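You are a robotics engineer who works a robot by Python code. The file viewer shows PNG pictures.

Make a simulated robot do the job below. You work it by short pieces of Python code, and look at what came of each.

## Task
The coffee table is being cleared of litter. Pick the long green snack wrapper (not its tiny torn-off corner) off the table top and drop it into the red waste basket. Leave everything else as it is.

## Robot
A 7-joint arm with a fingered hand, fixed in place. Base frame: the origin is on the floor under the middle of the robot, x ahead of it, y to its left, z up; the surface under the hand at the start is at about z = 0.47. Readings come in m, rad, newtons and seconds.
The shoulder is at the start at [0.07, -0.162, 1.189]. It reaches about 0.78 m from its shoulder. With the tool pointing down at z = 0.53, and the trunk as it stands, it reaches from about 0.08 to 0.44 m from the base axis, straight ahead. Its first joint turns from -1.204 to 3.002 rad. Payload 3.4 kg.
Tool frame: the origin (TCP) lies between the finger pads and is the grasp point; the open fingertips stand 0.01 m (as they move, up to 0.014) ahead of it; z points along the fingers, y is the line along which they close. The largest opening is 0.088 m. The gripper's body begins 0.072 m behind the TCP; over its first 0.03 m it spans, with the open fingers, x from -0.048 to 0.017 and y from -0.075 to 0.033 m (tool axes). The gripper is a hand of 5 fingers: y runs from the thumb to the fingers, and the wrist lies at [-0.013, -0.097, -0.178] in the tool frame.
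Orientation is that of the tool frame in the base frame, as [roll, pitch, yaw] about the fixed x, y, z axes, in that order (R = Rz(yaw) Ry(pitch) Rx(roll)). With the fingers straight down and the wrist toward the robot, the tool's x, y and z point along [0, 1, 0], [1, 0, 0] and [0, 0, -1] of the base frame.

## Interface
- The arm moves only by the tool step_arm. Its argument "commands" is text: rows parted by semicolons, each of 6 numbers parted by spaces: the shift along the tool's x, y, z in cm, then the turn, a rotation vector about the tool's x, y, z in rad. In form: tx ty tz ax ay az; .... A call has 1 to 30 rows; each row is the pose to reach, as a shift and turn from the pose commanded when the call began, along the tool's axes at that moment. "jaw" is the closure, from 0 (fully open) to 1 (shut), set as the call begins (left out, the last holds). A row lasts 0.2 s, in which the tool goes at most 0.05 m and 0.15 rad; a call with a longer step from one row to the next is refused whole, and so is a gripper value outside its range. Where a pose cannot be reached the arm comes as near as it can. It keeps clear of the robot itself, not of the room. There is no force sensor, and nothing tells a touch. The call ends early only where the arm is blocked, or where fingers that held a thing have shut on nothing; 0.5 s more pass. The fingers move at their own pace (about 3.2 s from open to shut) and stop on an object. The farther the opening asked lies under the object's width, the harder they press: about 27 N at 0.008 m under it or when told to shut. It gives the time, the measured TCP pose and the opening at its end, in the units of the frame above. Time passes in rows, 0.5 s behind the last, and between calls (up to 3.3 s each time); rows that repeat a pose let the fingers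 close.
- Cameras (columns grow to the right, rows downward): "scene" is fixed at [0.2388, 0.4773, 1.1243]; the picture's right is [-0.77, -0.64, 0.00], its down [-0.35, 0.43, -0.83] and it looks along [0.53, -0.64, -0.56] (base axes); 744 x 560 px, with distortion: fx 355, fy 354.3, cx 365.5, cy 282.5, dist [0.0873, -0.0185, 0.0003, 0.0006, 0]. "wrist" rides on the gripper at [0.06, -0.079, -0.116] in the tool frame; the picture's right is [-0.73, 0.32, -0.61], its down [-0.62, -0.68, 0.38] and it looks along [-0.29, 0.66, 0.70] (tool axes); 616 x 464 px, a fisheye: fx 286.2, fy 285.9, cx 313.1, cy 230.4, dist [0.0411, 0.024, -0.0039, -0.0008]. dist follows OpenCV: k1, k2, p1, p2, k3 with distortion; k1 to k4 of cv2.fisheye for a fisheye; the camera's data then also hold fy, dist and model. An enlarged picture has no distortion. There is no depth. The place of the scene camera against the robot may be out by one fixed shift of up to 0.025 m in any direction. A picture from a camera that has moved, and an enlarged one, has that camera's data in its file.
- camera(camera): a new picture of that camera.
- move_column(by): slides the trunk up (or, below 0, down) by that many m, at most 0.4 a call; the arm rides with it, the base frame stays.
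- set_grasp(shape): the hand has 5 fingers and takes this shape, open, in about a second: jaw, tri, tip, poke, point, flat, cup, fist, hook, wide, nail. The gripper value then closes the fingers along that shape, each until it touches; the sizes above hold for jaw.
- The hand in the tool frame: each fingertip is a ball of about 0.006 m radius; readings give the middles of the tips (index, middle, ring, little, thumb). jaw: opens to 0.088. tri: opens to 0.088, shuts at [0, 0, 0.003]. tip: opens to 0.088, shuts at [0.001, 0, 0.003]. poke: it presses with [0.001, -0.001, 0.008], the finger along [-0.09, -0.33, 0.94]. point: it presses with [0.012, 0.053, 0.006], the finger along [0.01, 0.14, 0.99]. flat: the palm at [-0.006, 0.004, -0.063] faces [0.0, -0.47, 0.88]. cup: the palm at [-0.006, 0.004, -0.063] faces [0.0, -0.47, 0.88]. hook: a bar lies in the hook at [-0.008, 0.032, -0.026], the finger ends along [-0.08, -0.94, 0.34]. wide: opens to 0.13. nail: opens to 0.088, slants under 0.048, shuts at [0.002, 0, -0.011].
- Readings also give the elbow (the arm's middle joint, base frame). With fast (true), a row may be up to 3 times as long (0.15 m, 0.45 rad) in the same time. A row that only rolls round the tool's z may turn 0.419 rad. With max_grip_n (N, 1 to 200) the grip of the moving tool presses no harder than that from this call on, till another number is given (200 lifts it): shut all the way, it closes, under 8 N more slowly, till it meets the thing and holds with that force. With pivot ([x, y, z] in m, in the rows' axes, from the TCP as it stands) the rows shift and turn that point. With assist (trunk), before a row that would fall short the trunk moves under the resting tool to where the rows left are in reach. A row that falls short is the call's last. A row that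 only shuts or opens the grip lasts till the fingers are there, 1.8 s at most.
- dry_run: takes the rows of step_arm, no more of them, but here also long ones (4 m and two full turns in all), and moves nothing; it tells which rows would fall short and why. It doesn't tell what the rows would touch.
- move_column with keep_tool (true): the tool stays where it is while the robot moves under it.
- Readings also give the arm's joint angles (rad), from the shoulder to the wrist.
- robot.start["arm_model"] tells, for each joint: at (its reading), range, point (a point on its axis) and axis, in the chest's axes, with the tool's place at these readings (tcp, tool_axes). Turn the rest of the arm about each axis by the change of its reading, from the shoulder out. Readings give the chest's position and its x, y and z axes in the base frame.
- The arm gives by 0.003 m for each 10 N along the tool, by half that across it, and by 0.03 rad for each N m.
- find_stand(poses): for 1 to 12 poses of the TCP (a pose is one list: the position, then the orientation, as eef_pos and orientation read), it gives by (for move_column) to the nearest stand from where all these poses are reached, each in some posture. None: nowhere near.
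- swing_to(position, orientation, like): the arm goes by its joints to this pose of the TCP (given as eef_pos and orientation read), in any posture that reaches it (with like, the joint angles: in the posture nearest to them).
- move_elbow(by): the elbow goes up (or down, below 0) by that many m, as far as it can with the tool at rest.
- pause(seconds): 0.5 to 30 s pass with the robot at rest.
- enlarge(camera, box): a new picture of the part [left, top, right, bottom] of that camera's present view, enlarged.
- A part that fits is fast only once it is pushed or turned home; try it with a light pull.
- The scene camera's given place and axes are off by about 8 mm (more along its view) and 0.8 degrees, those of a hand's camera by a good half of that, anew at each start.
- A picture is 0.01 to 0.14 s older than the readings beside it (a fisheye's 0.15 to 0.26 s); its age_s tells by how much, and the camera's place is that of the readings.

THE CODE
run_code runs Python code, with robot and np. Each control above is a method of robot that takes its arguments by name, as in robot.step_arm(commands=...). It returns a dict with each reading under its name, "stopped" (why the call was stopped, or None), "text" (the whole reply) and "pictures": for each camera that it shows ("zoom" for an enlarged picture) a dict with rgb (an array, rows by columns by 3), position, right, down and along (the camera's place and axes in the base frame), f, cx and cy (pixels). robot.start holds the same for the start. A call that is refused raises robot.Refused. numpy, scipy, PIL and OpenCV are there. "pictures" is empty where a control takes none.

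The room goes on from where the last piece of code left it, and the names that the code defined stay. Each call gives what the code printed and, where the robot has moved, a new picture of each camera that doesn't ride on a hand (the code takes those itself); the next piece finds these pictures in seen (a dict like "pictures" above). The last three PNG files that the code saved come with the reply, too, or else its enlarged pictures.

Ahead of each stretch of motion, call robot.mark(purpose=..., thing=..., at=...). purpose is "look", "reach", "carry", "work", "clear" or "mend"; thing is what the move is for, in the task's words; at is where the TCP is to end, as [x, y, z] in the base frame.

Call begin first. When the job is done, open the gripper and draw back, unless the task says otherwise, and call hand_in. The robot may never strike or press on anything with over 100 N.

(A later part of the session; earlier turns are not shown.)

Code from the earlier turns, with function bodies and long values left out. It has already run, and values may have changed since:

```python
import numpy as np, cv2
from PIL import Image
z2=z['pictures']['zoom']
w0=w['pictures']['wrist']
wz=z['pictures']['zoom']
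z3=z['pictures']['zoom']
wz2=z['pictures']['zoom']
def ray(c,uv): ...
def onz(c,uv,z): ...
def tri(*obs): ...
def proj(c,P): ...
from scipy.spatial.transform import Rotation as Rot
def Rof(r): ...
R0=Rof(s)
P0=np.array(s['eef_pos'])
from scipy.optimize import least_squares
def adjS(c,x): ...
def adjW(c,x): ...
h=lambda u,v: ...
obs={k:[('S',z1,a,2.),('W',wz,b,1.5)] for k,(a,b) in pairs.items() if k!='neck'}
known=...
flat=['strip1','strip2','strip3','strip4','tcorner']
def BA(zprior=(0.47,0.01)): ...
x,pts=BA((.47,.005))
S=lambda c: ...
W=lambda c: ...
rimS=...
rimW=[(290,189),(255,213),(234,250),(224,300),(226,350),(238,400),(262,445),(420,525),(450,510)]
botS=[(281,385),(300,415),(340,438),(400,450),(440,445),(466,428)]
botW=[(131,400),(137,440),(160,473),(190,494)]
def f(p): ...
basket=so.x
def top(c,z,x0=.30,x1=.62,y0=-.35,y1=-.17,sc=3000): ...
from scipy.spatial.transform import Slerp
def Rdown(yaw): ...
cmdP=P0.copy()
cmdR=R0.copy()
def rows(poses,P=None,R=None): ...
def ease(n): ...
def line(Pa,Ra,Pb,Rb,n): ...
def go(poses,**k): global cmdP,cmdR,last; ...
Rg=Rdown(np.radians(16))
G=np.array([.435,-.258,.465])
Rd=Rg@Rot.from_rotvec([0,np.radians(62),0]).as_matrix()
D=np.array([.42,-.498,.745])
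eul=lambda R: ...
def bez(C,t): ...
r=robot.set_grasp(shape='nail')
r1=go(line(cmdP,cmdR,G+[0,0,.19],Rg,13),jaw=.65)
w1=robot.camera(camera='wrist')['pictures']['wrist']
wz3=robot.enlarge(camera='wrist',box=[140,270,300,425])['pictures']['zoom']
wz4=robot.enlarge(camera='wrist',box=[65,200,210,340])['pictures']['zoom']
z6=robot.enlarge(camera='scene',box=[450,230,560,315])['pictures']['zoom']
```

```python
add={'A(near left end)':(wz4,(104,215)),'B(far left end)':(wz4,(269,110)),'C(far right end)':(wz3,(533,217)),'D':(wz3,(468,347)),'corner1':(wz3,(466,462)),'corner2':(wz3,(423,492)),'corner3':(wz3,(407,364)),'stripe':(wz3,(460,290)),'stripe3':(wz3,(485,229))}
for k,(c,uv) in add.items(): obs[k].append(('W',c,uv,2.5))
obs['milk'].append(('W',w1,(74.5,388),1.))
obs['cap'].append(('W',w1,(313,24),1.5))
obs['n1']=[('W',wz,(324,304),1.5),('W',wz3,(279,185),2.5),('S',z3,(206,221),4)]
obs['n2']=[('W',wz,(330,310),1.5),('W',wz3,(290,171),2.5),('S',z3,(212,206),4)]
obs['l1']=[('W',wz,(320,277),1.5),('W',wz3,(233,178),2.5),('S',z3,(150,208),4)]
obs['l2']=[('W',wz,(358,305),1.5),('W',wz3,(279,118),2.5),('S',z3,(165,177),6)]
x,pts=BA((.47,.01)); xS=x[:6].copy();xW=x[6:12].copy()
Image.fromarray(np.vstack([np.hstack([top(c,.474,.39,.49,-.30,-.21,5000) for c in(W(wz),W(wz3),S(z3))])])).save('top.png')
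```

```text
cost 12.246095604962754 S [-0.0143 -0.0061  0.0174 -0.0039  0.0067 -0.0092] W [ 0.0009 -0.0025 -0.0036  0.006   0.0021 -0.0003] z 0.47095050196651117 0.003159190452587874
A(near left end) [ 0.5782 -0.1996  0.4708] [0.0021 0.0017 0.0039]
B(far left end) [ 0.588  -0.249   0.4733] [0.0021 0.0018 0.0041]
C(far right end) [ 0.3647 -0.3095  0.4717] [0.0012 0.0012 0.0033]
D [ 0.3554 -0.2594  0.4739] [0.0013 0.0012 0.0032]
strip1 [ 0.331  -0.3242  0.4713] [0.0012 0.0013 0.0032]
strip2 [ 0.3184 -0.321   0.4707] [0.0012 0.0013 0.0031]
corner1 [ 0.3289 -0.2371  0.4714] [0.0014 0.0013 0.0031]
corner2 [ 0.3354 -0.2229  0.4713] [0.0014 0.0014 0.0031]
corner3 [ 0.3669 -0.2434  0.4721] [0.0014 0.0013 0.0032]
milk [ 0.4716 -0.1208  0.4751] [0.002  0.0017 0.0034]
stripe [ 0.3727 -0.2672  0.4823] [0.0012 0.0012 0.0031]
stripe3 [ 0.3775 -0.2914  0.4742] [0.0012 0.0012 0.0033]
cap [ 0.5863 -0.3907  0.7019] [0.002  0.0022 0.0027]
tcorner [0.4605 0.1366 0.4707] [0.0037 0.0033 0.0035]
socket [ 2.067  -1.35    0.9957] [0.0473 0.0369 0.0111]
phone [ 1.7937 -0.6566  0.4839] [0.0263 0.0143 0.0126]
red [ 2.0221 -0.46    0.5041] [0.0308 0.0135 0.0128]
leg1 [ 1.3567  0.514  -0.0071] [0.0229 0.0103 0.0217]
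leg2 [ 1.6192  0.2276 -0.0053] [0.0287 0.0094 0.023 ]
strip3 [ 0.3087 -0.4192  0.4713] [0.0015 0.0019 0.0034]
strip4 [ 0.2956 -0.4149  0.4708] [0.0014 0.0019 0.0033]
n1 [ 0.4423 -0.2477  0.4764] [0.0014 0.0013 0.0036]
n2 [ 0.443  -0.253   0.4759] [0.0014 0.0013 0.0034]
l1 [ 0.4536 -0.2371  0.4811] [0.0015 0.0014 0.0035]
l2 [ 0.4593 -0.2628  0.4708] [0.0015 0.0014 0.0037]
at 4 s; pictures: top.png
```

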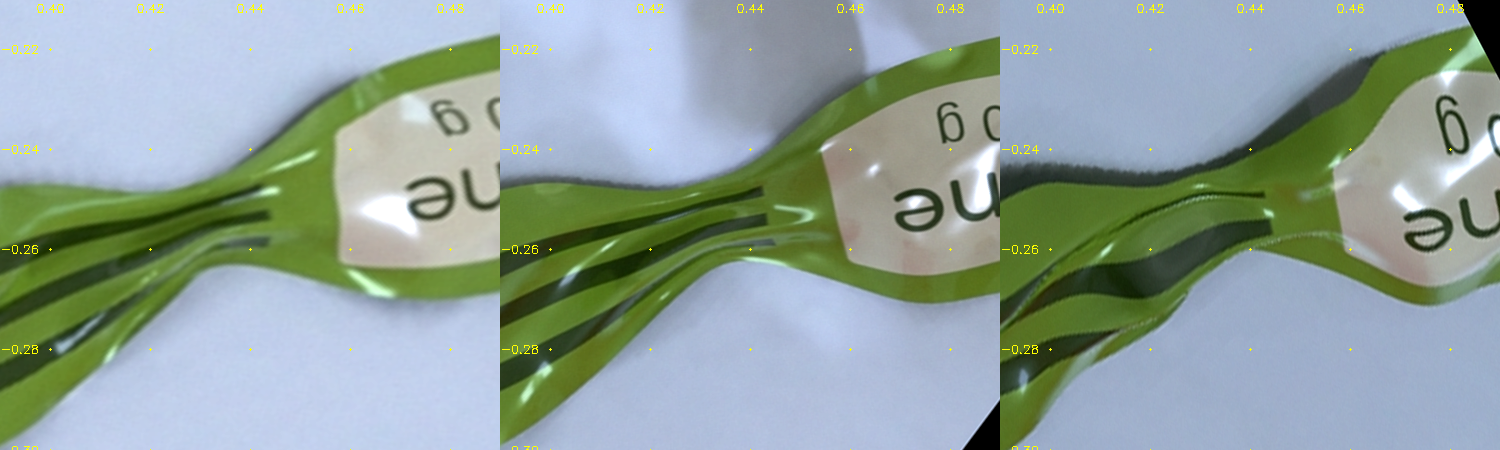

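```python
robot.mark(purpose='reach',thing='long green snack wrapper',at=[.435,-.2545,.468])
r2=robot.move_column(by=-.13);print(r2['text'])
cmdP=cmdP+[0,0,-.13]
w2=robot.camera(camera='wrist')['pictures']['wrist']
Image.fromarray(w2['rgb']).save('w2.png')
wz5=robot.enlarge(camera='wrist',box=[180,215,370,420])['pictures']['zoom']
Image.fromarray(np.clip(wz5['rgb']*1.4,0,255).astype('u1')).save('wz5.png')
z7=robot.enlarge(camera='scene',box=[430,295,530,380])['pictures']['zoom']
Image.fromarray(np.clip(z7['rgb']*1.6,0,255).astype('u1')).save('z7.png')
for n,P in pts.items(): print(n,proj(W(wz5),P),proj(W(w2),P))
for t in r2['fingertips']:
    P=np.array(r2['eef_pos'])+Rof(r2)@np.array(t);print(P,proj(S(z7),P),proj(W(wz5),P),proj(W(w2),P))
```

```text
clock: 6.0
eef_pos: [0.4345, -0.2575, 0.523]
orientation: [-3.138, -0.001, 0.282]
finger_gap: 0.0312
shape: nail
fingertips: [[0.0006, 0.0214, -0.0107], [-0.0072, -0.0032, -0.0404], [-0.021, -0.0068, -0.0476], [-0.0313, -0.0065, -0.0517], [0.0006, -0.0217, -0.0115]]
joint angles: [0.134, -0.017, 0.047, 1.344, -0.654, -1.304, 1.365]
elbow: [0.1381, -0.1567, 0.7545]
trunk travel left (down, up): [-0.545, 0.395]
chest position: [-0.0003, -0.0008, 1.0578]
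chest axes: [[1.0, 0.0, -0.0004], [0.0, 1.0, 0.0014], [0.0004, -0.0014, 1.0]]
A(near left end) [-369.1031 -132.2967] [ 63.0711 176.307 ]
B(far left end) [-126.7652 -234.9761] [123.1837 136.2785]
C(far right end) [530.7711 288.8216] [353.0818 327.2266]
D [483.0208 444.6183] [333.5037 380.9627]
strip1 [604.3889 331.0027] [380.3358 341.2442]
strip2 [620.9895 365.3898] [385.7287 352.7671]
corner1 [498.6508 593.9943] [337.8133 424.6664]
corner2 [457.2852 634.7184] [323.1232 435.7021]
corner3 [424.588  466.3892] [311.7252 388.0092]
milk [-602.0173  755.9759] [ 46.9052 415.0838]
stripe [478.5283 373.6716] [332.2959 357.6342]
stripe3 [487.8653 299.5721] [336.359 331.495]
cap [  944.2817 -1371.295 ] [433.4411 -98.501 ]
tcorner [ 2332.1867 -1624.6553] [624.4218 -41.5829]
socket [  191.1159 -3035.8173] [ 279.8846 -199.9442]
phone [ -935.2225 -2508.2423] [ 111.9853 -145.1215]
red [-3430.4117 -5716.8682] [  45.2429 -168.8288]
leg1 [8197.4063  768.0824] [796.5867 275.6376]
leg2 [-14305.5825  -5257.8473] [-160.7181   60.1954]
strip3 [703.49   204.6932] [418.831  293.4571]
strip4 [717.0667 233.4043] [423.0847 303.8339]
n1 [261.8098 233.5843] [247.8965 305.9786]
n2 [273.3672 218.075 ] [252.1189 300.2591]
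l1 [210.2039 223.3292] [228.3886 301.3776]
l2 [251.2303 152.3785] [242.9671 274.7054]
[ 0.441  -0.2779  0.5336] [375.2816 191.4908] [467.7376  98.8938] [329.0657 254.0554]
[ 0.4267 -0.2566  0.5634] [401.6824 175.2237] [567.8709 171.5129] [368.599  282.4811]
[ 0.4124 -0.257   0.5706] [441.9537 175.5168] [648.1037 222.7674] [398.451  301.1401]
[ 0.4026 -0.2602  0.5747] [472.8539 173.6446] [705.3505 248.8859] [418.6432 309.7401]
[ 0.429  -0.2365  0.5346] [359.4978 257.3086] [405.1172 267.523 ] [303.9585 319.8658]
at 6 s; pictures: scene, w2.png, wz5.png, z7.png
```

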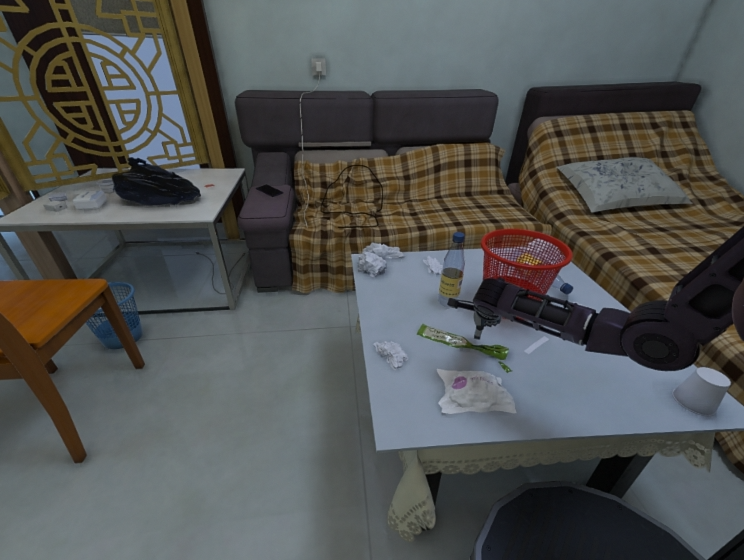

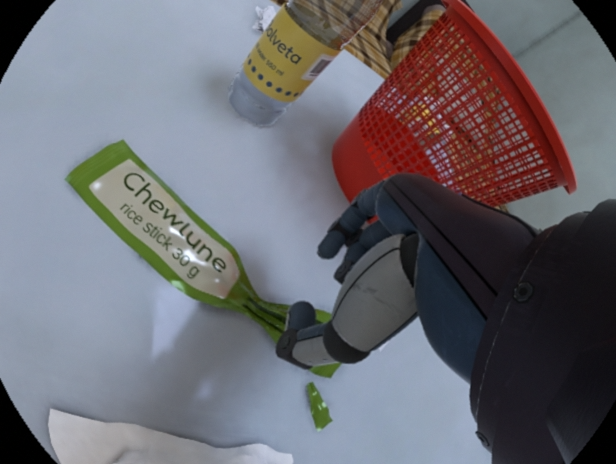

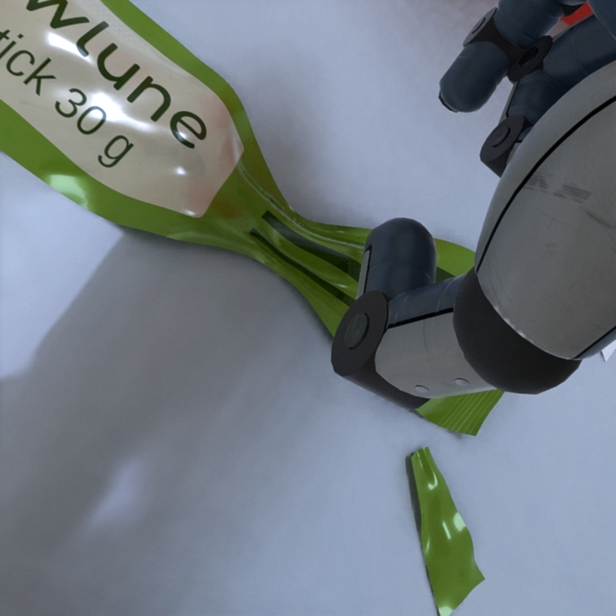

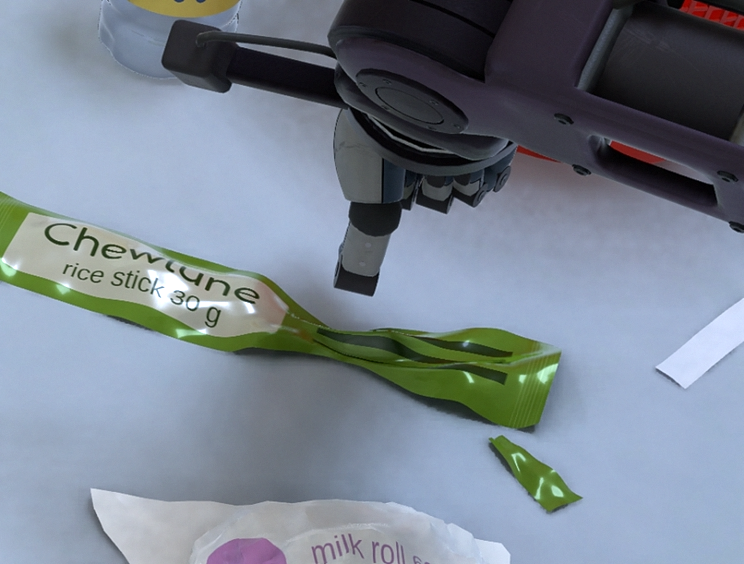

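```python
add={'D':(wz5,(475,435)),'corner1':(wz5,(485,578)),'corner3':(wz5,(411,455)),'n1':(wz5,(252,230)),'n2':(wz5,(264,214)),'l1':(wz5,(201,218)),'l2':(wz5,(245,150))}
for k,(c,uv) in add.items(): obs[k].append(('W',c,uv,2.5))
obs['milk'].append(('W',w2,(51,408.5),1.))
obs['A(near left end)'].append(('W',w2,(66,179),1.))
obs['B(far left end)'].append(('W',w2,(123.5,139.5),1.))
def BA2(use_tips=True):
    names=list(obs)
    X0=[pts[n] for n in names]
    views=[w0,w1,w2]
    vi=lambda c:int(np.argmin([np.linalg.norm(c['position']-v['position']) for v in views]))
    tip=lambda r,i:np.array(r['eef_pos'])+Rof(r)@np.array(r['fingertips'][i])
    def res(x):
        r=[x[:3]/.018,x[3:6]/.012,x[6:9]/.004,x[9:12]/.006,[(x[12]-.47)/.01]]
        nv=x[13:31].reshape(3,6); r+= [nv[:,:3].ravel()/.0006,nv[:,3:].ravel()/.002]
        def e(P,os):
            for t,c,uv,sg in os:
                cc=adjS(c,x[:6]) if t=='S' else adjW(c,x[6:12]+nv[vi(c)])
                r.append((proj(cc,P)-uv)/sg)
        for i,n in enumerate(names):
            P=x[31+3*i:34+3*i]; e(P,obs[n])
            if n in flat: r.append([(P[2]-x[12])/.0015])
        for P,os in known: e(P,os)
        if use_tips:
            r.append((proj(adjW(wz5,x[6:12]),tip(r2,0))-(462,90))/5)
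            r.append((proj(adjW(wz5,x[6:12]),tip(r2,4))-(401,252))/6)
        return np.concatenate(r)
    sol=least_squares(res,np.concatenate([xS,xW,[.47],np.zeros(18),np.ravel(X0)]),loss='soft_l1',x_scale=.01)
    x=sol.x; sd=np.sqrt(np.diag(np.linalg.inv(sol.jac.T@sol.jac)))
    print('cost',sol.cost,'S',x[:6],'W',x[6:12],'z',x[12],sd[12]);print(x[13:31].reshape(3,6), res(x)[-4:])
    pp={n:x[31+3*i:34+3*i] for i,n in enumerate(names)}
    for i,n in enumerate(names):
        if pp[n][0]<.7: print(n,pp[n],sd[31+3*i:34+3*i])
    return x,pp
BA2(False)
x,pts=BA2(True); xS=x[:6].copy();xW=x[6:12].copy()
Image.fromarray(np.vstack([np.hstack([top(c,.473,.39,.49,-.30,-.21,5000) for c in(W(wz),W(wz3),W(wz5))])])).save('top.png')
```

```text
cost 19.936503786772402 S [-0.0136  0.003   0.0222 -0.002   0.0092 -0.0102] W [-0.0002 -0.0022 -0.0054  0.0036  0.0015  0.0006] z 0.4649809903687276 0.003076223083488561
[[ 0.0001  0.     -0.     -0.0007  0.001   0.0008]
 [-0.0007 -0.0002  0.0012  0.0024 -0.001  -0.0006]
 [ 0.0004  0.0001 -0.0017 -0.0006  0.0002 -0.0001]] [-0.9116 -0.2045  0.3399 -0.4596]
A(near left end) [ 0.5815 -0.1988  0.4637] [0.0024 0.0023 0.0037]
B(far left end) [ 0.5915 -0.249   0.4661] [0.0024 0.0023 0.0038]
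C(far right end) [ 0.3646 -0.3099  0.4658] [0.0017 0.0019 0.0033]
D [ 0.3549 -0.2591  0.4688] [0.0017 0.0018 0.003 ]
strip1 [ 0.3304 -0.3245  0.4654] [0.0017 0.0019 0.0031]
strip2 [ 0.3176 -0.3212  0.4648] [0.0017 0.0019 0.0031]
corner1 [ 0.3286 -0.2365  0.4654] [0.0017 0.0019 0.0029]
corner2 [ 0.335  -0.222   0.4656] [0.0018 0.002  0.003 ]
corner3 [ 0.3671 -0.2429  0.4656] [0.0017 0.0019 0.003 ]
milk [ 0.4732 -0.119   0.4689] [0.0022 0.0022 0.0032]
stripe [ 0.3727 -0.267   0.4766] [0.0017 0.0019 0.003 ]
stripe3 [ 0.3775 -0.2915  0.4682] [0.0017 0.0019 0.0032]
cap [ 0.5892 -0.3924  0.6989] [0.0024 0.0027 0.0029]
tcorner [0.4626 0.1417 0.4646] [0.0038 0.0037 0.0034]
strip3 [ 0.3076 -0.4205  0.4653] [0.002  0.0024 0.0033]
strip4 [ 0.2944 -0.4162  0.4648] [0.0019 0.0024 0.0033]
n1 [ 0.4434 -0.2472  0.4697] [0.0018 0.0019 0.0032]
n2 [ 0.4442 -0.2528  0.4693] [0.0018 0.0019 0.0032]
l1 [ 0.4552 -0.2367  0.4744] [0.0018 0.0019 0.0032]
l2 [ 0.4605 -0.2628  0.4645] [0.0018 0.0019 0.0033]
cost 21.0200573766193 S [-0.0142  0.0014  0.0211 -0.0032  0.0109 -0.0094] W [ 0.002  -0.001  -0.0058  0.0048 -0.0011 -0.0005] z 0.4662572771632175 0.0023993567484134263
[[-0.     -0.     -0.0001 -0.0006  0.0002  0.0009]
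 [-0.0008 -0.0002  0.0019  0.0028 -0.0009 -0.0008]
 [ 0.0004 -0.     -0.0013 -0.0003  0.0002 -0.0001]] [0.5549 0.1345 0.1742 0.4623]
A(near left end) [ 0.5794 -0.1987  0.465 ] [0.0018 0.002  0.0031]
B(far left end) [ 0.5895 -0.2488  0.4674] [0.0018 0.0022 0.0032]
C(far right end) [ 0.3632 -0.3102  0.4669] [0.0013 0.0018 0.0026]
D [ 0.3535 -0.2595  0.4699] [0.0012 0.0017 0.0022]
strip1 [ 0.3291 -0.325   0.4666] [0.0013 0.0018 0.0024]
strip2 [ 0.3164 -0.3217  0.466 ] [0.0013 0.0018 0.0024]
corner1 [ 0.3271 -0.237   0.4665] [0.0012 0.0017 0.0021]
corner2 [ 0.3336 -0.2225  0.4668] [0.0013 0.0018 0.0023]
corner3 [ 0.3656 -0.2433  0.4668] [0.0012 0.0017 0.0022]
milk [ 0.4711 -0.1194  0.4702] [0.0015 0.0019 0.0025]
stripe [ 0.3713 -0.2674  0.4778] [0.0012 0.0017 0.0023]
stripe3 [ 0.3761 -0.2919  0.4694] [0.0012 0.0017 0.0025]
cap [ 0.5878 -0.3925  0.6994] [0.0021 0.0026 0.0026]
tcorner [0.4602 0.1411 0.466 ] [0.0032 0.003  0.0027]
strip3 [ 0.3065 -0.4209  0.4665] [0.0017 0.0024 0.0027]
strip4 [ 0.2933 -0.4166  0.4661] [0.0017 0.0023 0.0027]
n1 [ 0.4417 -0.2474  0.4709] [0.0012 0.0017 0.0025]
n2 [ 0.4425 -0.2529  0.4705] [0.0012 0.0017 0.0024]
l1 [ 0.4534 -0.2369  0.4756] [0.0012 0.0017 0.0025]
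l2 [ 0.4588 -0.2629  0.4656] [0.0013 0.0018 0.0026]
at 6 s; pictures: top.png
```

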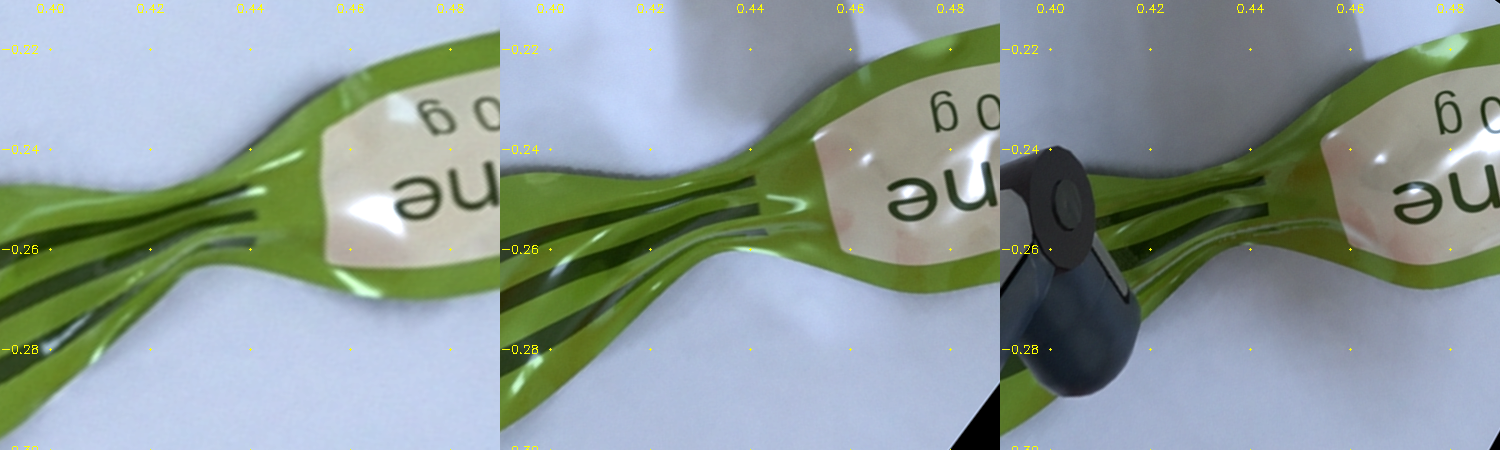

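```python
cmdP=np.array(r2['eef_pos'])
Rg=Rdown(np.radians(18))
robot.mark(purpose='reach',thing='long green snack wrapper',at=[.4335,-.2545,.461])
r3=go(line(cmdP,cmdR,np.array([.4335,-.2545,.467]),Rg,5))
w3=robot.camera(camera='wrist')['pictures']['wrist']
wz6=robot.enlarge(camera='wrist',box=[230,190,410,380])['pictures']['zoom']
Image.fromarray(np.clip(wz6['rgb']*1.6,0,255).astype('u1')).save('wz6.png')
z8=robot.enlarge(camera='scene',box=[430,305,530,390])['pictures']['zoom']
Image.fromarray(np.clip(z8['rgb']*1.6,0,255).astype('u1')).save('z8.png')
for n in('n1','n2','l1','l2'): print(n,proj(W(wz6),pts[n]))
```

```text
clock: 7.3
eef_pos: [0.4328, -0.2548, 0.4675]
orientation: [-3.141, 0.0, 0.315]
finger_gap: 0.0312
shape: nail
fingertips: [[0.0006, 0.0214, -0.0107], [-0.0072, -0.0032, -0.0404], [-0.021, -0.0068, -0.0476], [-0.0313, -0.0065, -0.0517], [0.0006, -0.0217, -0.0115]]
joint angles: [0.185, -0.005, 0.03, 1.047, -0.703, -1.101, 1.513]
elbow: [0.1555, -0.162, 0.7604]
joints allow a turn about the tool's z of: [0.698, -1.571]
trunk travel left (down, up): [-0.545, 0.395]
chest position: [-0.0003, -0.001, 1.0585]
chest axes: [[1.0, 0.0, -0.0003], [0.0, 1.0, 0.0012], [0.0003, -0.0012, 1.0]]
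n1 [213.1755 259.5802]
n2 [227.7374 239.5476]
l1 [148.617  231.6306]
l2 [193.5504 151.4756]
at 7 s; pictures: scene, wz6.png, z8.png
```

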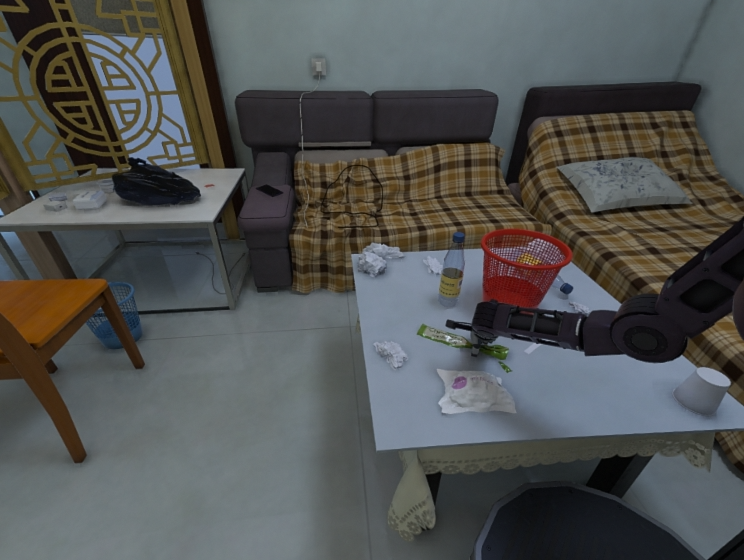

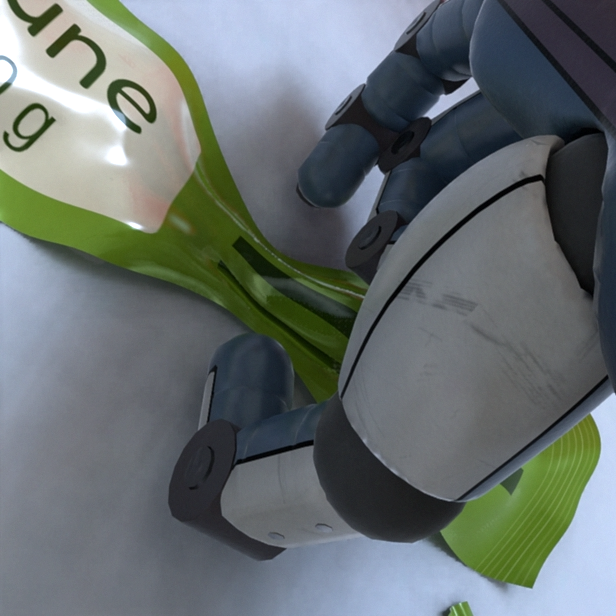

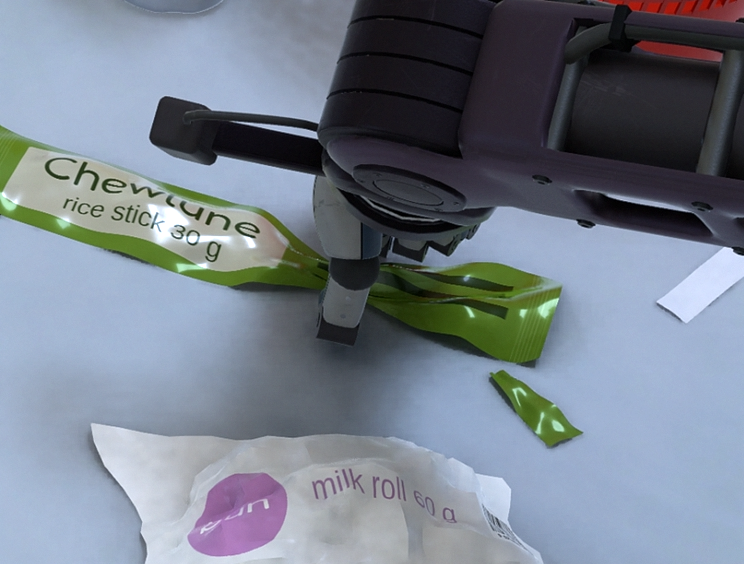

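```python
r4=go(line(cmdP,cmdR,np.array([.4335,-.2540,.4605]),Rg,3))
wz7=robot.enlarge(camera='wrist',box=[230,190,410,380])['pictures']['zoom']
Image.fromarray(np.clip(wz7['rgb']*1.6,0,255).astype('u1')).save('wz7.png')
for n in('n1','n2','l1','l2'): print(n,proj(W(wz7),pts[n]))
```

```text
clock: 8.1
eef_pos: [0.4343, -0.2548, 0.4636]
orientation: [3.141, 0.0, 0.315]
finger_gap: 0.0319
shape: nail
fingertips: [[0.0006, 0.0214, -0.0107], [-0.0072, -0.0032, -0.0404], [-0.021, -0.0068, -0.0476], [-0.0313, -0.0065, -0.0517], [0.0011, -0.0223, -0.0121]]
joint angles: [0.199, -0.005, 0.03, 1.007, -0.714, -1.082, 1.532]
elbow: [0.1588, -0.1611, 0.762]
joints allow a turn about the tool's z of: [0.698, -1.571]
trunk travel left (down, up): [-0.545, 0.395]
chest position: [-0.0004, -0.002, 1.058]
chest axes: [[1.0, -0.0001, 0.0008], [0.0001, 1.0, 0.0008], [-0.0008, -0.0008, 1.0]]
n1 [233.9776 266.6896]
n2 [248.1895 246.1606]
l1 [169.9235 238.5676]
l2 [212.0978 156.4409]
at 8 s; pictures: scene, wz7.png
```

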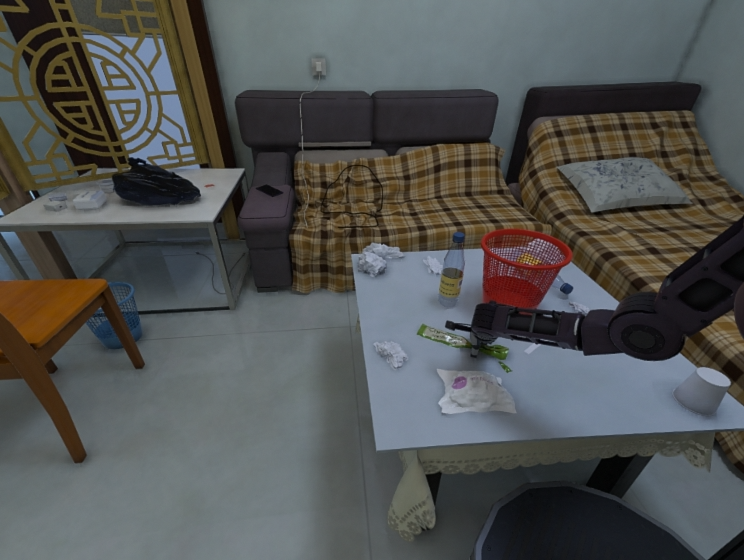

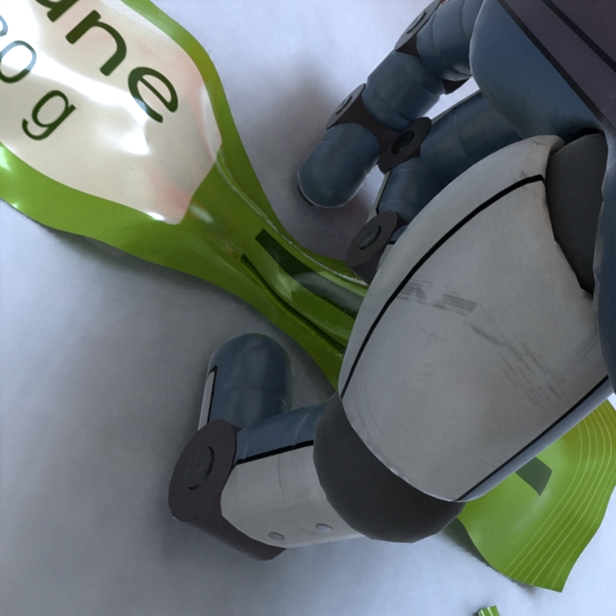

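```python
r5=go([(cmdP,cmdR)],jaw=1.0,max_grip_n=5)
wz8=robot.enlarge(camera='wrist',box=[230,190,410,380])['pictures']['zoom']
Image.fromarray(np.clip(wz8['rgb']*1.6,0,255).astype('u1')).save('wz8.png')
z9=robot.enlarge(camera='scene',box=[410,295,530,390])['pictures']['zoom']
Image.fromarray(np.clip(z9['rgb']*1.6,0,255).astype('u1')).save('z9.png')
```

```text
clock: 10.9
eef_pos: [0.4345, -0.2543, 0.4622]
orientation: [-3.139, -0.002, 0.317]
finger_gap: 0.0
shape: nail
fingertips: [[0.0057, -0.0016, -0.0122], [-0.0076, -0.0031, -0.0435], [-0.0219, -0.006, -0.0494], [-0.0296, -0.0074, -0.0548], [0.0021, -0.013, -0.0126]]
joint angles: [0.199, -0.007, 0.03, 1.005, -0.712, -1.08, 1.534]
elbow: [0.1616, -0.1622, 0.7617]
joints allow a turn about the tool's z of: [0.698, -1.571]
trunk travel left (down, up): [-0.545, 0.395]
chest position: [-0.0, -0.0019, 1.0578]
chest axes: [[1.0, 0.0002, 0.0004], [-0.0002, 1.0, 0.0008], [-0.0004, -0.0008, 1.0]]
at 11 s; pictures: scene, wz8.png, z9.png
```

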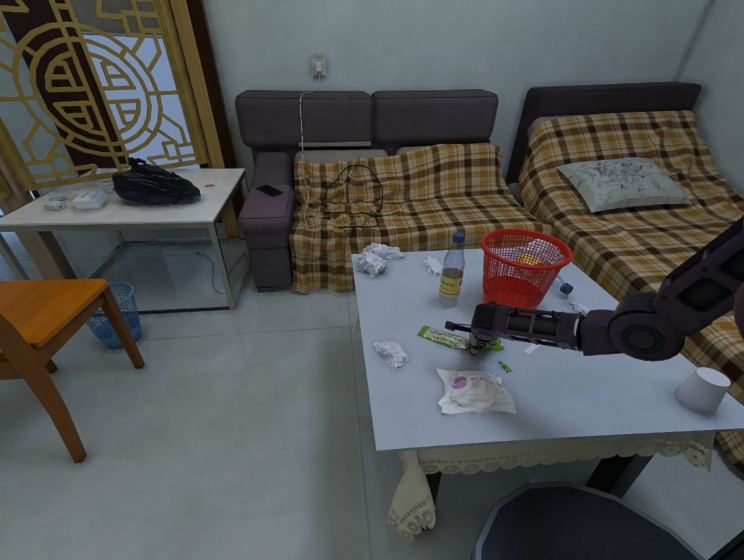

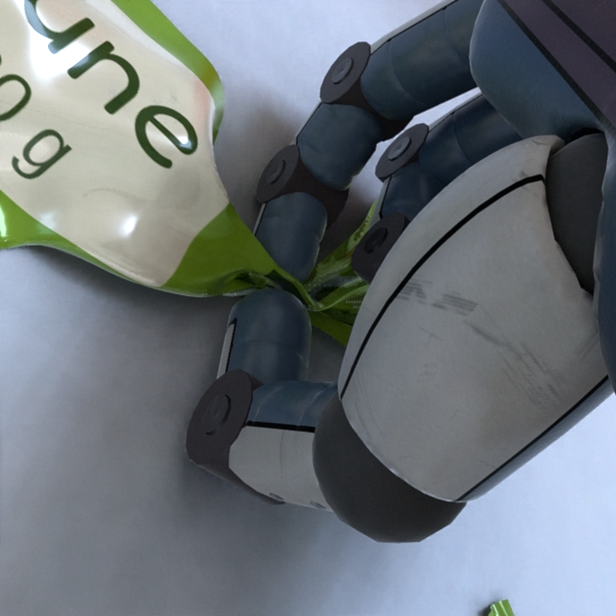

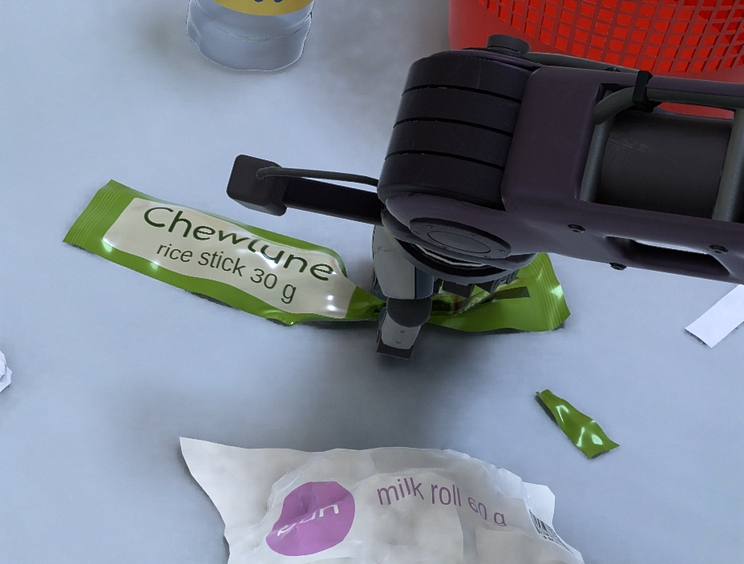

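```python
robot.mark(purpose='carry',thing='long green snack wrapper',at=[.42,-.498,.76])
Pg=cmdP.copy()
r6=go([(Pg+[0,0,d],Rg) for d in(.008,.016,.024,.036,.052,.072,.094,.114,.13)])
w4=robot.camera(camera='wrist')['pictures']['wrist']
Image.fromarray(w4['rgb']).save('w4.png')
wz9=robot.enlarge(camera='wrist',box=[230,190,410,380])['pictures']['zoom']
Image.fromarray(np.clip(wz9['rgb']*1.6,0,255).astype('u1')).save('wz9.png')
z10=robot.enlarge(camera='scene',box=[400,255,560,385])['pictures']['zoom']
Image.fromarray(np.clip(z10['rgb']*1.6,0,255).astype('u1')).save('z10.png')
```

```text
clock: 13.5
eef_pos: [0.4327, -0.2558, 0.5926]
orientation: [-3.139, 0.0, 0.315]
finger_gap: 0.0
shape: nail
fingertips: [[0.0044, -0.0008, -0.0115], [-0.0067, -0.0015, -0.0482], [-0.0206, -0.0039, -0.0533], [-0.0308, -0.0052, -0.0579], [0.002, -0.013, -0.0118]]
joint angles: [0.115, -0.141, 0.173, 1.637, -0.726, -1.412, 1.075]
elbow: [0.1346, -0.1202, 0.7561]
joints allow a turn about the tool's z of: [0.0, -4.538]
trunk travel left (down, up): [-0.545, 0.395]
chest position: [-0.0003, -0.0009, 1.0593]
chest axes: [[1.0, 0.0, -0.0003], [0.0, 1.0, 0.0012], [0.0003, -0.0012, 1.0]]
at 14 s; pictures: scene, w4.png, wz9.png, z10.png
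```

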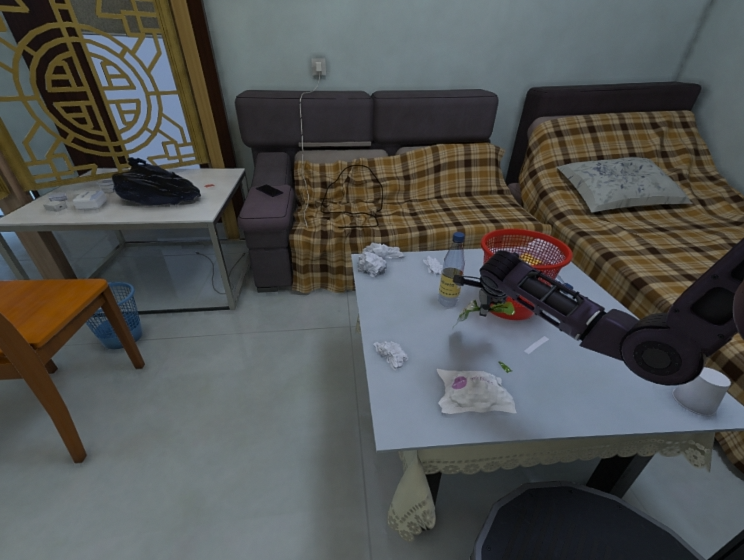

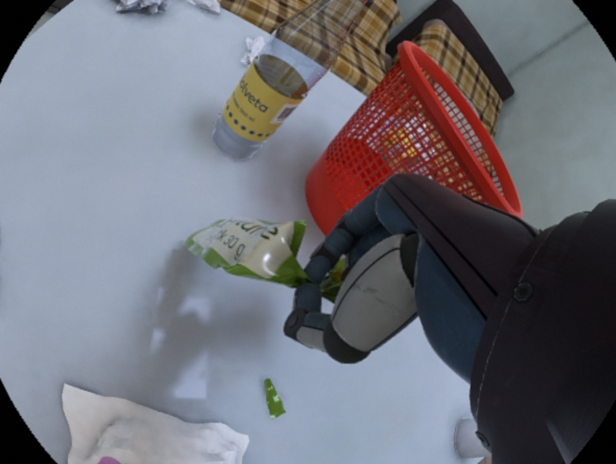

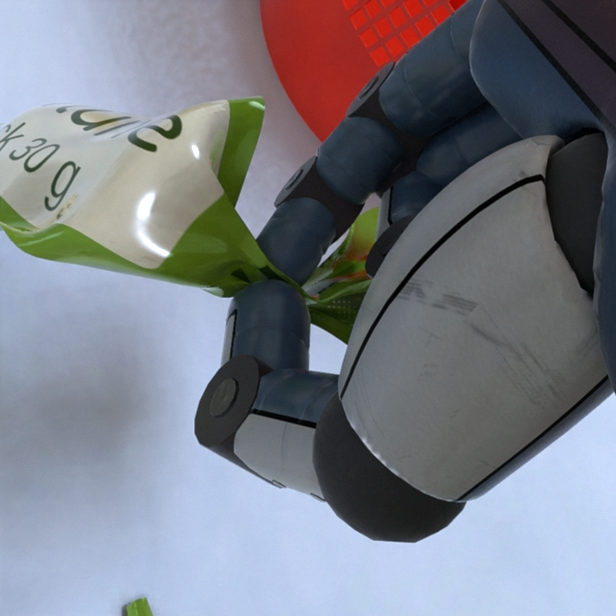

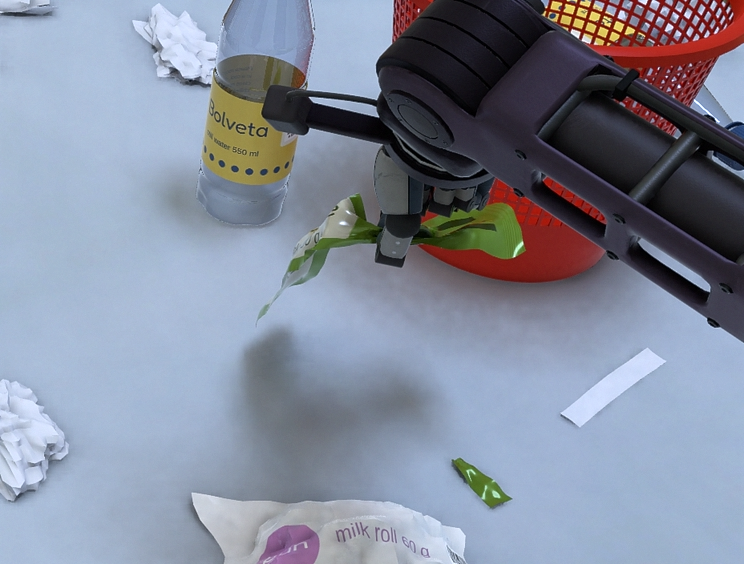

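```python
wz10=robot.enlarge(camera='wrist',box=[170,190,330,320])['pictures']['zoom']
Image.fromarray(np.clip(wz10['rgb']*1.4,0,255).astype('u1')).save('wz10.png')
z11=robot.enlarge(camera='scene',box=[440,280,530,345])['pictures']['zoom']
Image.fromarray(np.clip(z11['rgb']*1.6,0,255).astype('u1')).save('z11.png')
print('tip',tri((S(z10),(257,322)),(W(w4),(186,242))))
print('tip2',tri((S(z10),(257,322)),(W(w4),(214,268))))
print('shoulder',tri((S(z10),(358,194)),(W(wz9),(262,98))))
for zz in(.58,.6,.61): print(onz(S(z10),(525,250),zz),onz(S(z10),(508,205),zz))
# rim again with the new views
rim4=[(404,41),(398,50),(412,80),(432,112),(455,148),(475,180),(521,214),(517,190),(500,150),(470,102),(440,66),(420,47)]
rim1=[(362,75),(350,84),(347,100),(356,130),(370,160),(468,193),(457,163),(435,126),(410,99),(385,81)]
def f(p):
    r=[]
    for c,L in((S(z2),rimS),(W(wz2),rimW),(W(w1),rim1)):
        for uv in L: r.append(np.linalg.norm(onz(c,uv,p[2])[:2]-p[:2])-p[3])
    for c,L in((S(z2),botS),(W(wz2),botW)):
        for uv in L: r.append(np.linalg.norm(onz(c,uv,.468)[:2]-p[:2])-p[4])
    return r
so=least_squares(f,basket);print(so.x,np.abs(so.fun).max());basket=so.x
```

```text
tip (array([ 0.5051, -0.2595,  0.4866]), [array([0.0004, 0.0001, 0.    ]), array([-0.0004, -0.0001, -0.    ])])
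tip2 (array([ 0.4848, -0.247 ,  0.5081]), [array([ 0.0129,  0.0079, -0.0034]), array([-0.0129, -0.0079,  0.0034])])
shoulder (array([ 0.4614, -0.2658,  0.6074]), [array([ 0.0007,  0.001 , -0.0011]), array([-0.0007, -0.001 ,  0.0011])])
[ 0.3745 -0.3124  0.58  ] [ 0.3983 -0.3493  0.58  ]
[ 0.3692 -0.2845  0.6   ] [ 0.3922 -0.32    0.6   ]
[ 0.3665 -0.2705  0.61  ] [ 0.3891 -0.3054  0.61  ]
[ 0.4344 -0.4902  0.6748  0.1165  0.072 ] 0.012836227081659823
at 14 s; pictures: wz10.png, z11.png
```

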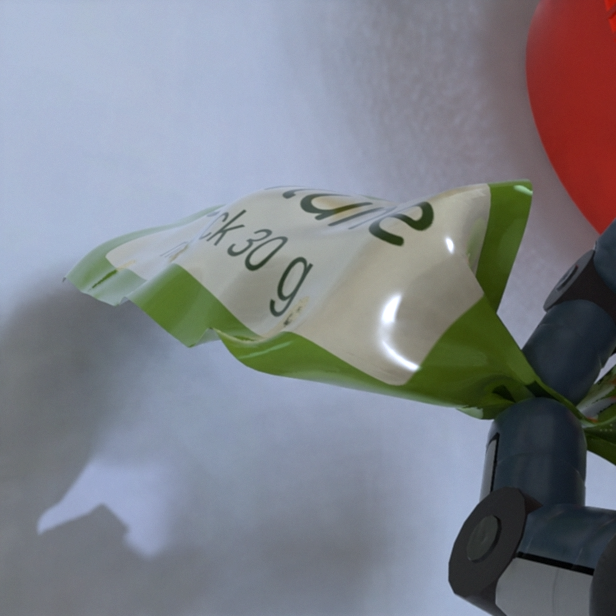

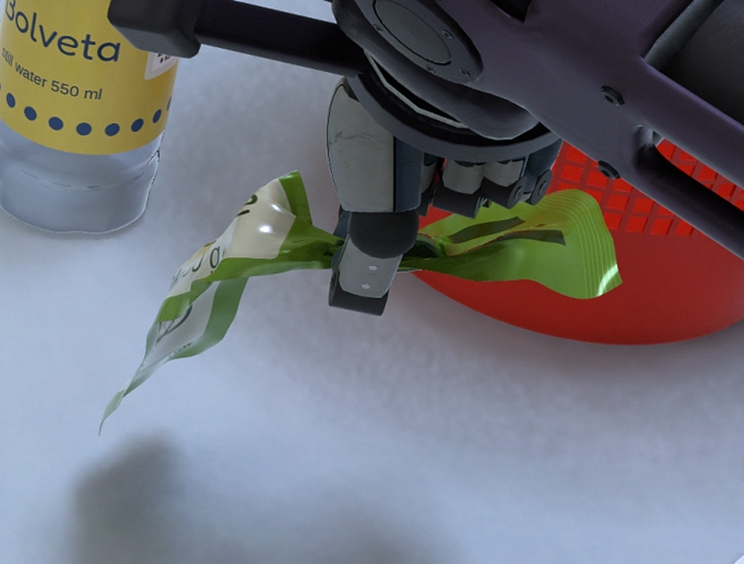

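```python
def carry(dz,yaw,tilt=0,n=18):
    A=cmdP+[0,0,dz]; D=np.array([.423,-.474,.675])
    Rd=Rdown(np.radians(yaw))@Rot.from_rotvec([-np.radians(tilt),0,0]).as_matrix()
    sl=Slerp([0,1],Rot.from_matrix([Rg,Rd]))
    from scipy.interpolate import PchipInterpolator as PC
    K=np.array([A,[.432,-.285,max(.822,A[2]+.01)],[.429,-.37,.845],[.425,-.445,.825],[.423,-.471,.76],D])
    sK=np.r_[0,np.cumsum(np.linalg.norm(np.diff(K,axis=0),axis=1))];pc=PC(sK/sK[-1],K)
    return [(pc(t),sl(min(t/.65,1)).as_matrix()) for t in ease(n)]
for dz,yaw,tilt in((.15,50,0),(.18,50,0),(.15,50,12),(.18,50,12),(.2,50,12)):
    print(dz,yaw,tilt,robot.dry_run(commands=rows(carry(dz,yaw,tilt),P=cmdP+[0,0,dz]))['text'].split('\n')[0])
print(carry(.18,50,12)[-1])
```

```text
0.15 50 0 would fall short: row 2, 3, 4, 5, 6, 7 (row 2: the arm would meet the robot's body; short by 0.013 m and 0.017 rad; another posture of the arm reaches the last pose; with assist the robot looks for a place from which the rows are in reach)
0.18 50 0 every row is in reach
0.15 50 12 would fall short: row 2, 3, 4 (row 2: the arm would meet the robot's body; short by 0.006 m and 0.017 rad; another posture of the arm reaches the last pose; with assist the robot looks for a place from which the rows are in reach)
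0.18 50 12 every row is in reach
0.2 50 12 every row is in reach
(array([ 0.423, -0.474,  0.675]), array([[ 0.6428,  0.7493,  0.1593],
       [ 0.766 , -0.6287, -0.1336],
       [-0.    ,  0.2079, -0.9781]]))
at 14 s; pictures: scene
```

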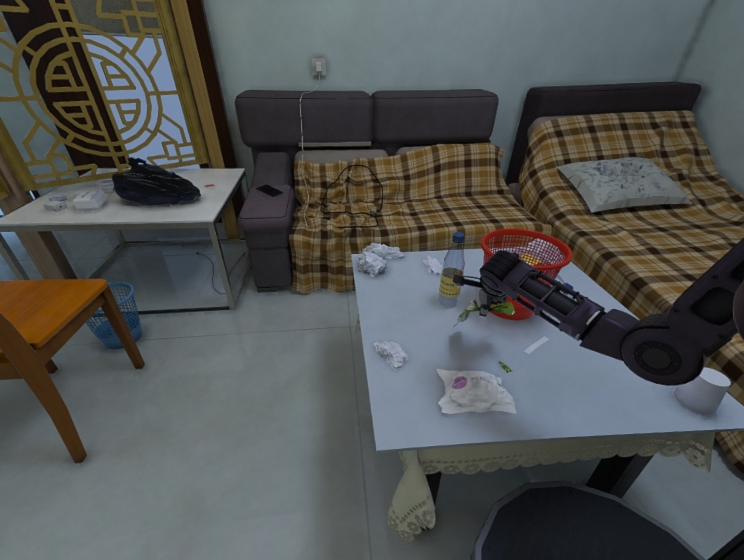

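```python
robot.mark(purpose='carry',thing='long green snack wrapper',at=[.421,-.479,.675])
path=carry(.18,50,0)
path=[(p+np.array([-.002,-.005,0])*(i+1)/len(path),R) for i,(p,R) in enumerate(path)]
r7=robot.move_column(by=.18);print(r7['text'])
cmdP=np.array(r7['eef_pos'])
w5=robot.camera(camera='wrist')['pictures']['wrist']
a=w5['rgb'][205:300,180:310].astype(int); gn=((a[...,1]>a[...,2]+25)&(a[...,1]>a[...,0]+5)).sum();print('green',gn)
dr=robot.dry_run(commands=rows(path))['text'];print(dr)
if gn>500 and dr.startswith('every'):
    r8=go(path)
    w5=robot.camera(camera='wrist')['pictures']['wrist']
Image.fromarray(cv2.resize(w5['rgb'],None,fx=1.6,fy=1.6,interpolation=cv2.INTER_CUBIC)).save('w5.png')
z12=robot.enlarge(camera='scene',box=[430,180,620,330])['pictures']['zoom']
Image.fromarray(np.clip(z12['rgb']*1.6,0,255).astype('u1')).save('z12.png')
```

```text
clock: 17.0
eef_pos: [0.4334, -0.2545, 0.7707]
orientation: [-3.139, 0.0, 0.315]
finger_gap: 0.0
shape: nail
fingertips: [[0.0044, -0.0008, -0.0115], [-0.0067, -0.0015, -0.0482], [-0.0206, -0.0039, -0.0533], [-0.0308, -0.0052, -0.0579], [0.002, -0.013, -0.0118]]
joint angles: [0.115, -0.141, 0.173, 1.63, -0.728, -1.407, 1.079]
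elbow: [0.1314, -0.1248, 0.9358]
trunk travel left (down, up): [-0.725, 0.215]
chest position: [-0.0004, -0.0026, 1.2395]
chest axes: [[1.0, 0.0, -0.0001], [0.0, 1.0, 0.0011], [0.0001, -0.0011, 1.0]]
green 1455
every row is in reach
fingertips at the last pose, as now bent (base frame): [[0.423, -0.475, 0.688], [0.415, -0.483, 0.725], [0.405, -0.492, 0.73], [0.398, -0.499, 0.735], [0.413, -0.469, 0.689]]
clock: 22.2
eef_pos: [0.4225, -0.4806, 0.6762]
orientation: [-3.14, 0.001, 0.872]
finger_gap: 0.0
shape: nail
fingertips: [[0.0044, -0.0008, -0.0115], [-0.0067, -0.0015, -0.0482], [-0.0206, -0.0039, -0.0533], [-0.0308, -0.0052, -0.0579], [0.0023, -0.0124, -0.0128]]
joint angles: [0.202, 0.339, 0.511, 0.902, 0.129, -0.611, 0.101]
elbow: [0.1516, -0.2774, 0.962]
joints allow a turn about the tool's z of: [1.047, -0.698]
trunk travel left (down, up): [-0.725, 0.215]
chest position: [0.0006, -0.0027, 1.2379]
chest axes: [[1.0, 0.0, -0.0002], [0.0, 1.0, 0.002], [0.0002, -0.002, 1.0]]
at 22 s; pictures: scene, w5.png, z12.png
```

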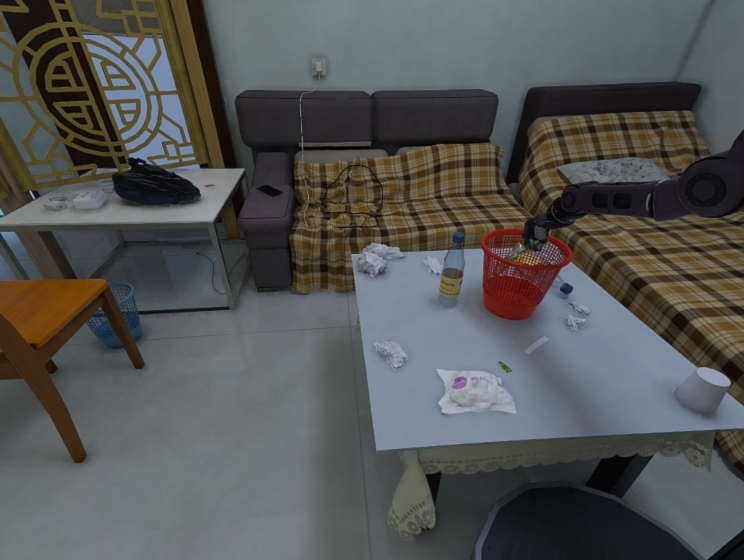

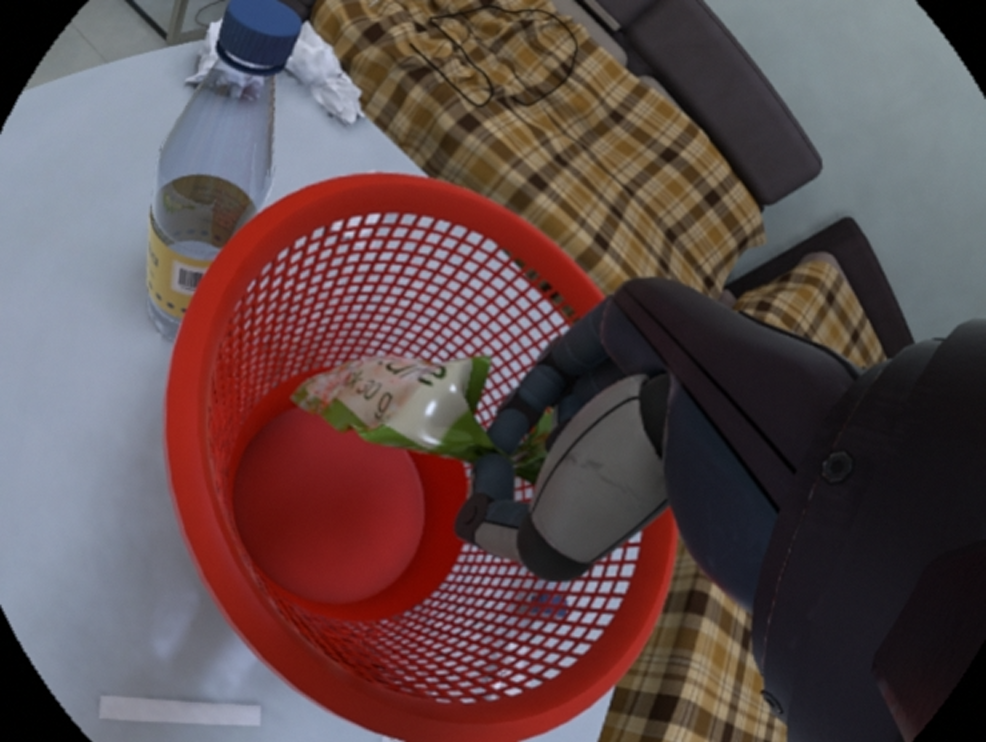

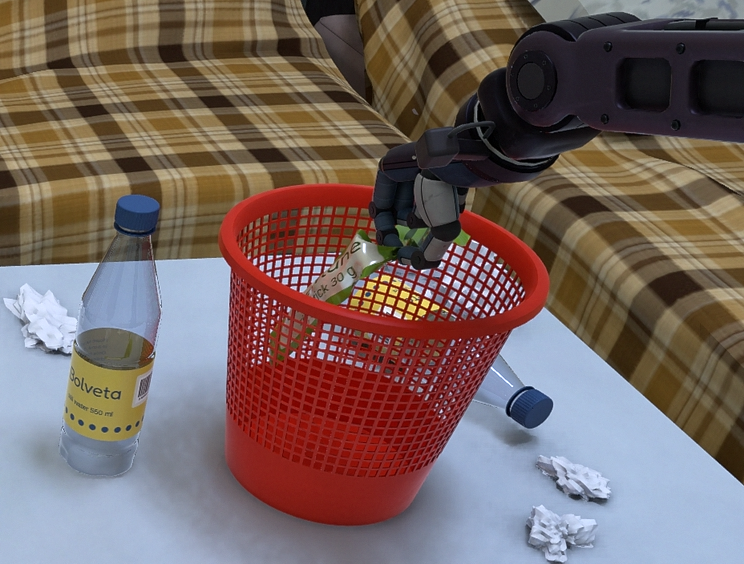

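```python
robot.mark(purpose='clear',thing='long green snack wrapper',at=[.421,-.479,.675])
r9=go([(cmdP,cmdR)],jaw=0.0,max_grip_n=200)
w6=robot.camera(camera='wrist')['pictures']['wrist']
Image.fromarray(cv2.resize(w6['rgb'],None,fx=1.6,fy=1.6,interpolation=cv2.INTER_CUBIC)).save('w6.png')
z13=robot.enlarge(camera='scene',box=[430,180,620,330])['pictures']['zoom']
Image.fromarray(np.clip(z13['rgb']*1.6,0,255).astype('u1')).save('z13.png')
```

```text
clock: 23.6
eef_pos: [0.4222, -0.4806, 0.6763]
orientation: [-3.14, 0.001, 0.872]
finger_gap: 0.0869
shape: nail
fingertips: [[0.0, 0.0496, 0.0019], [-0.007, -0.0023, -0.0392], [-0.0207, -0.006, -0.047], [-0.031, -0.0071, -0.0507], [-0.0006, -0.0504, 0.0007]]
joint angles: [0.201, 0.339, 0.511, 0.906, 0.129, -0.613, 0.101]
elbow: [0.1532, -0.2763, 0.9636]
joints allow a turn about the tool's z of: [1.047, -0.698]
trunk travel left (down, up): [-0.725, 0.215]
chest position: [0.0005, -0.0027, 1.2379]
chest axes: [[1.0, 0.0, -0.0002], [0.0, 1.0, 0.002], [0.0002, -0.002, 1.0]]
at 24 s; pictures: scene, w6.png, z13.png
```

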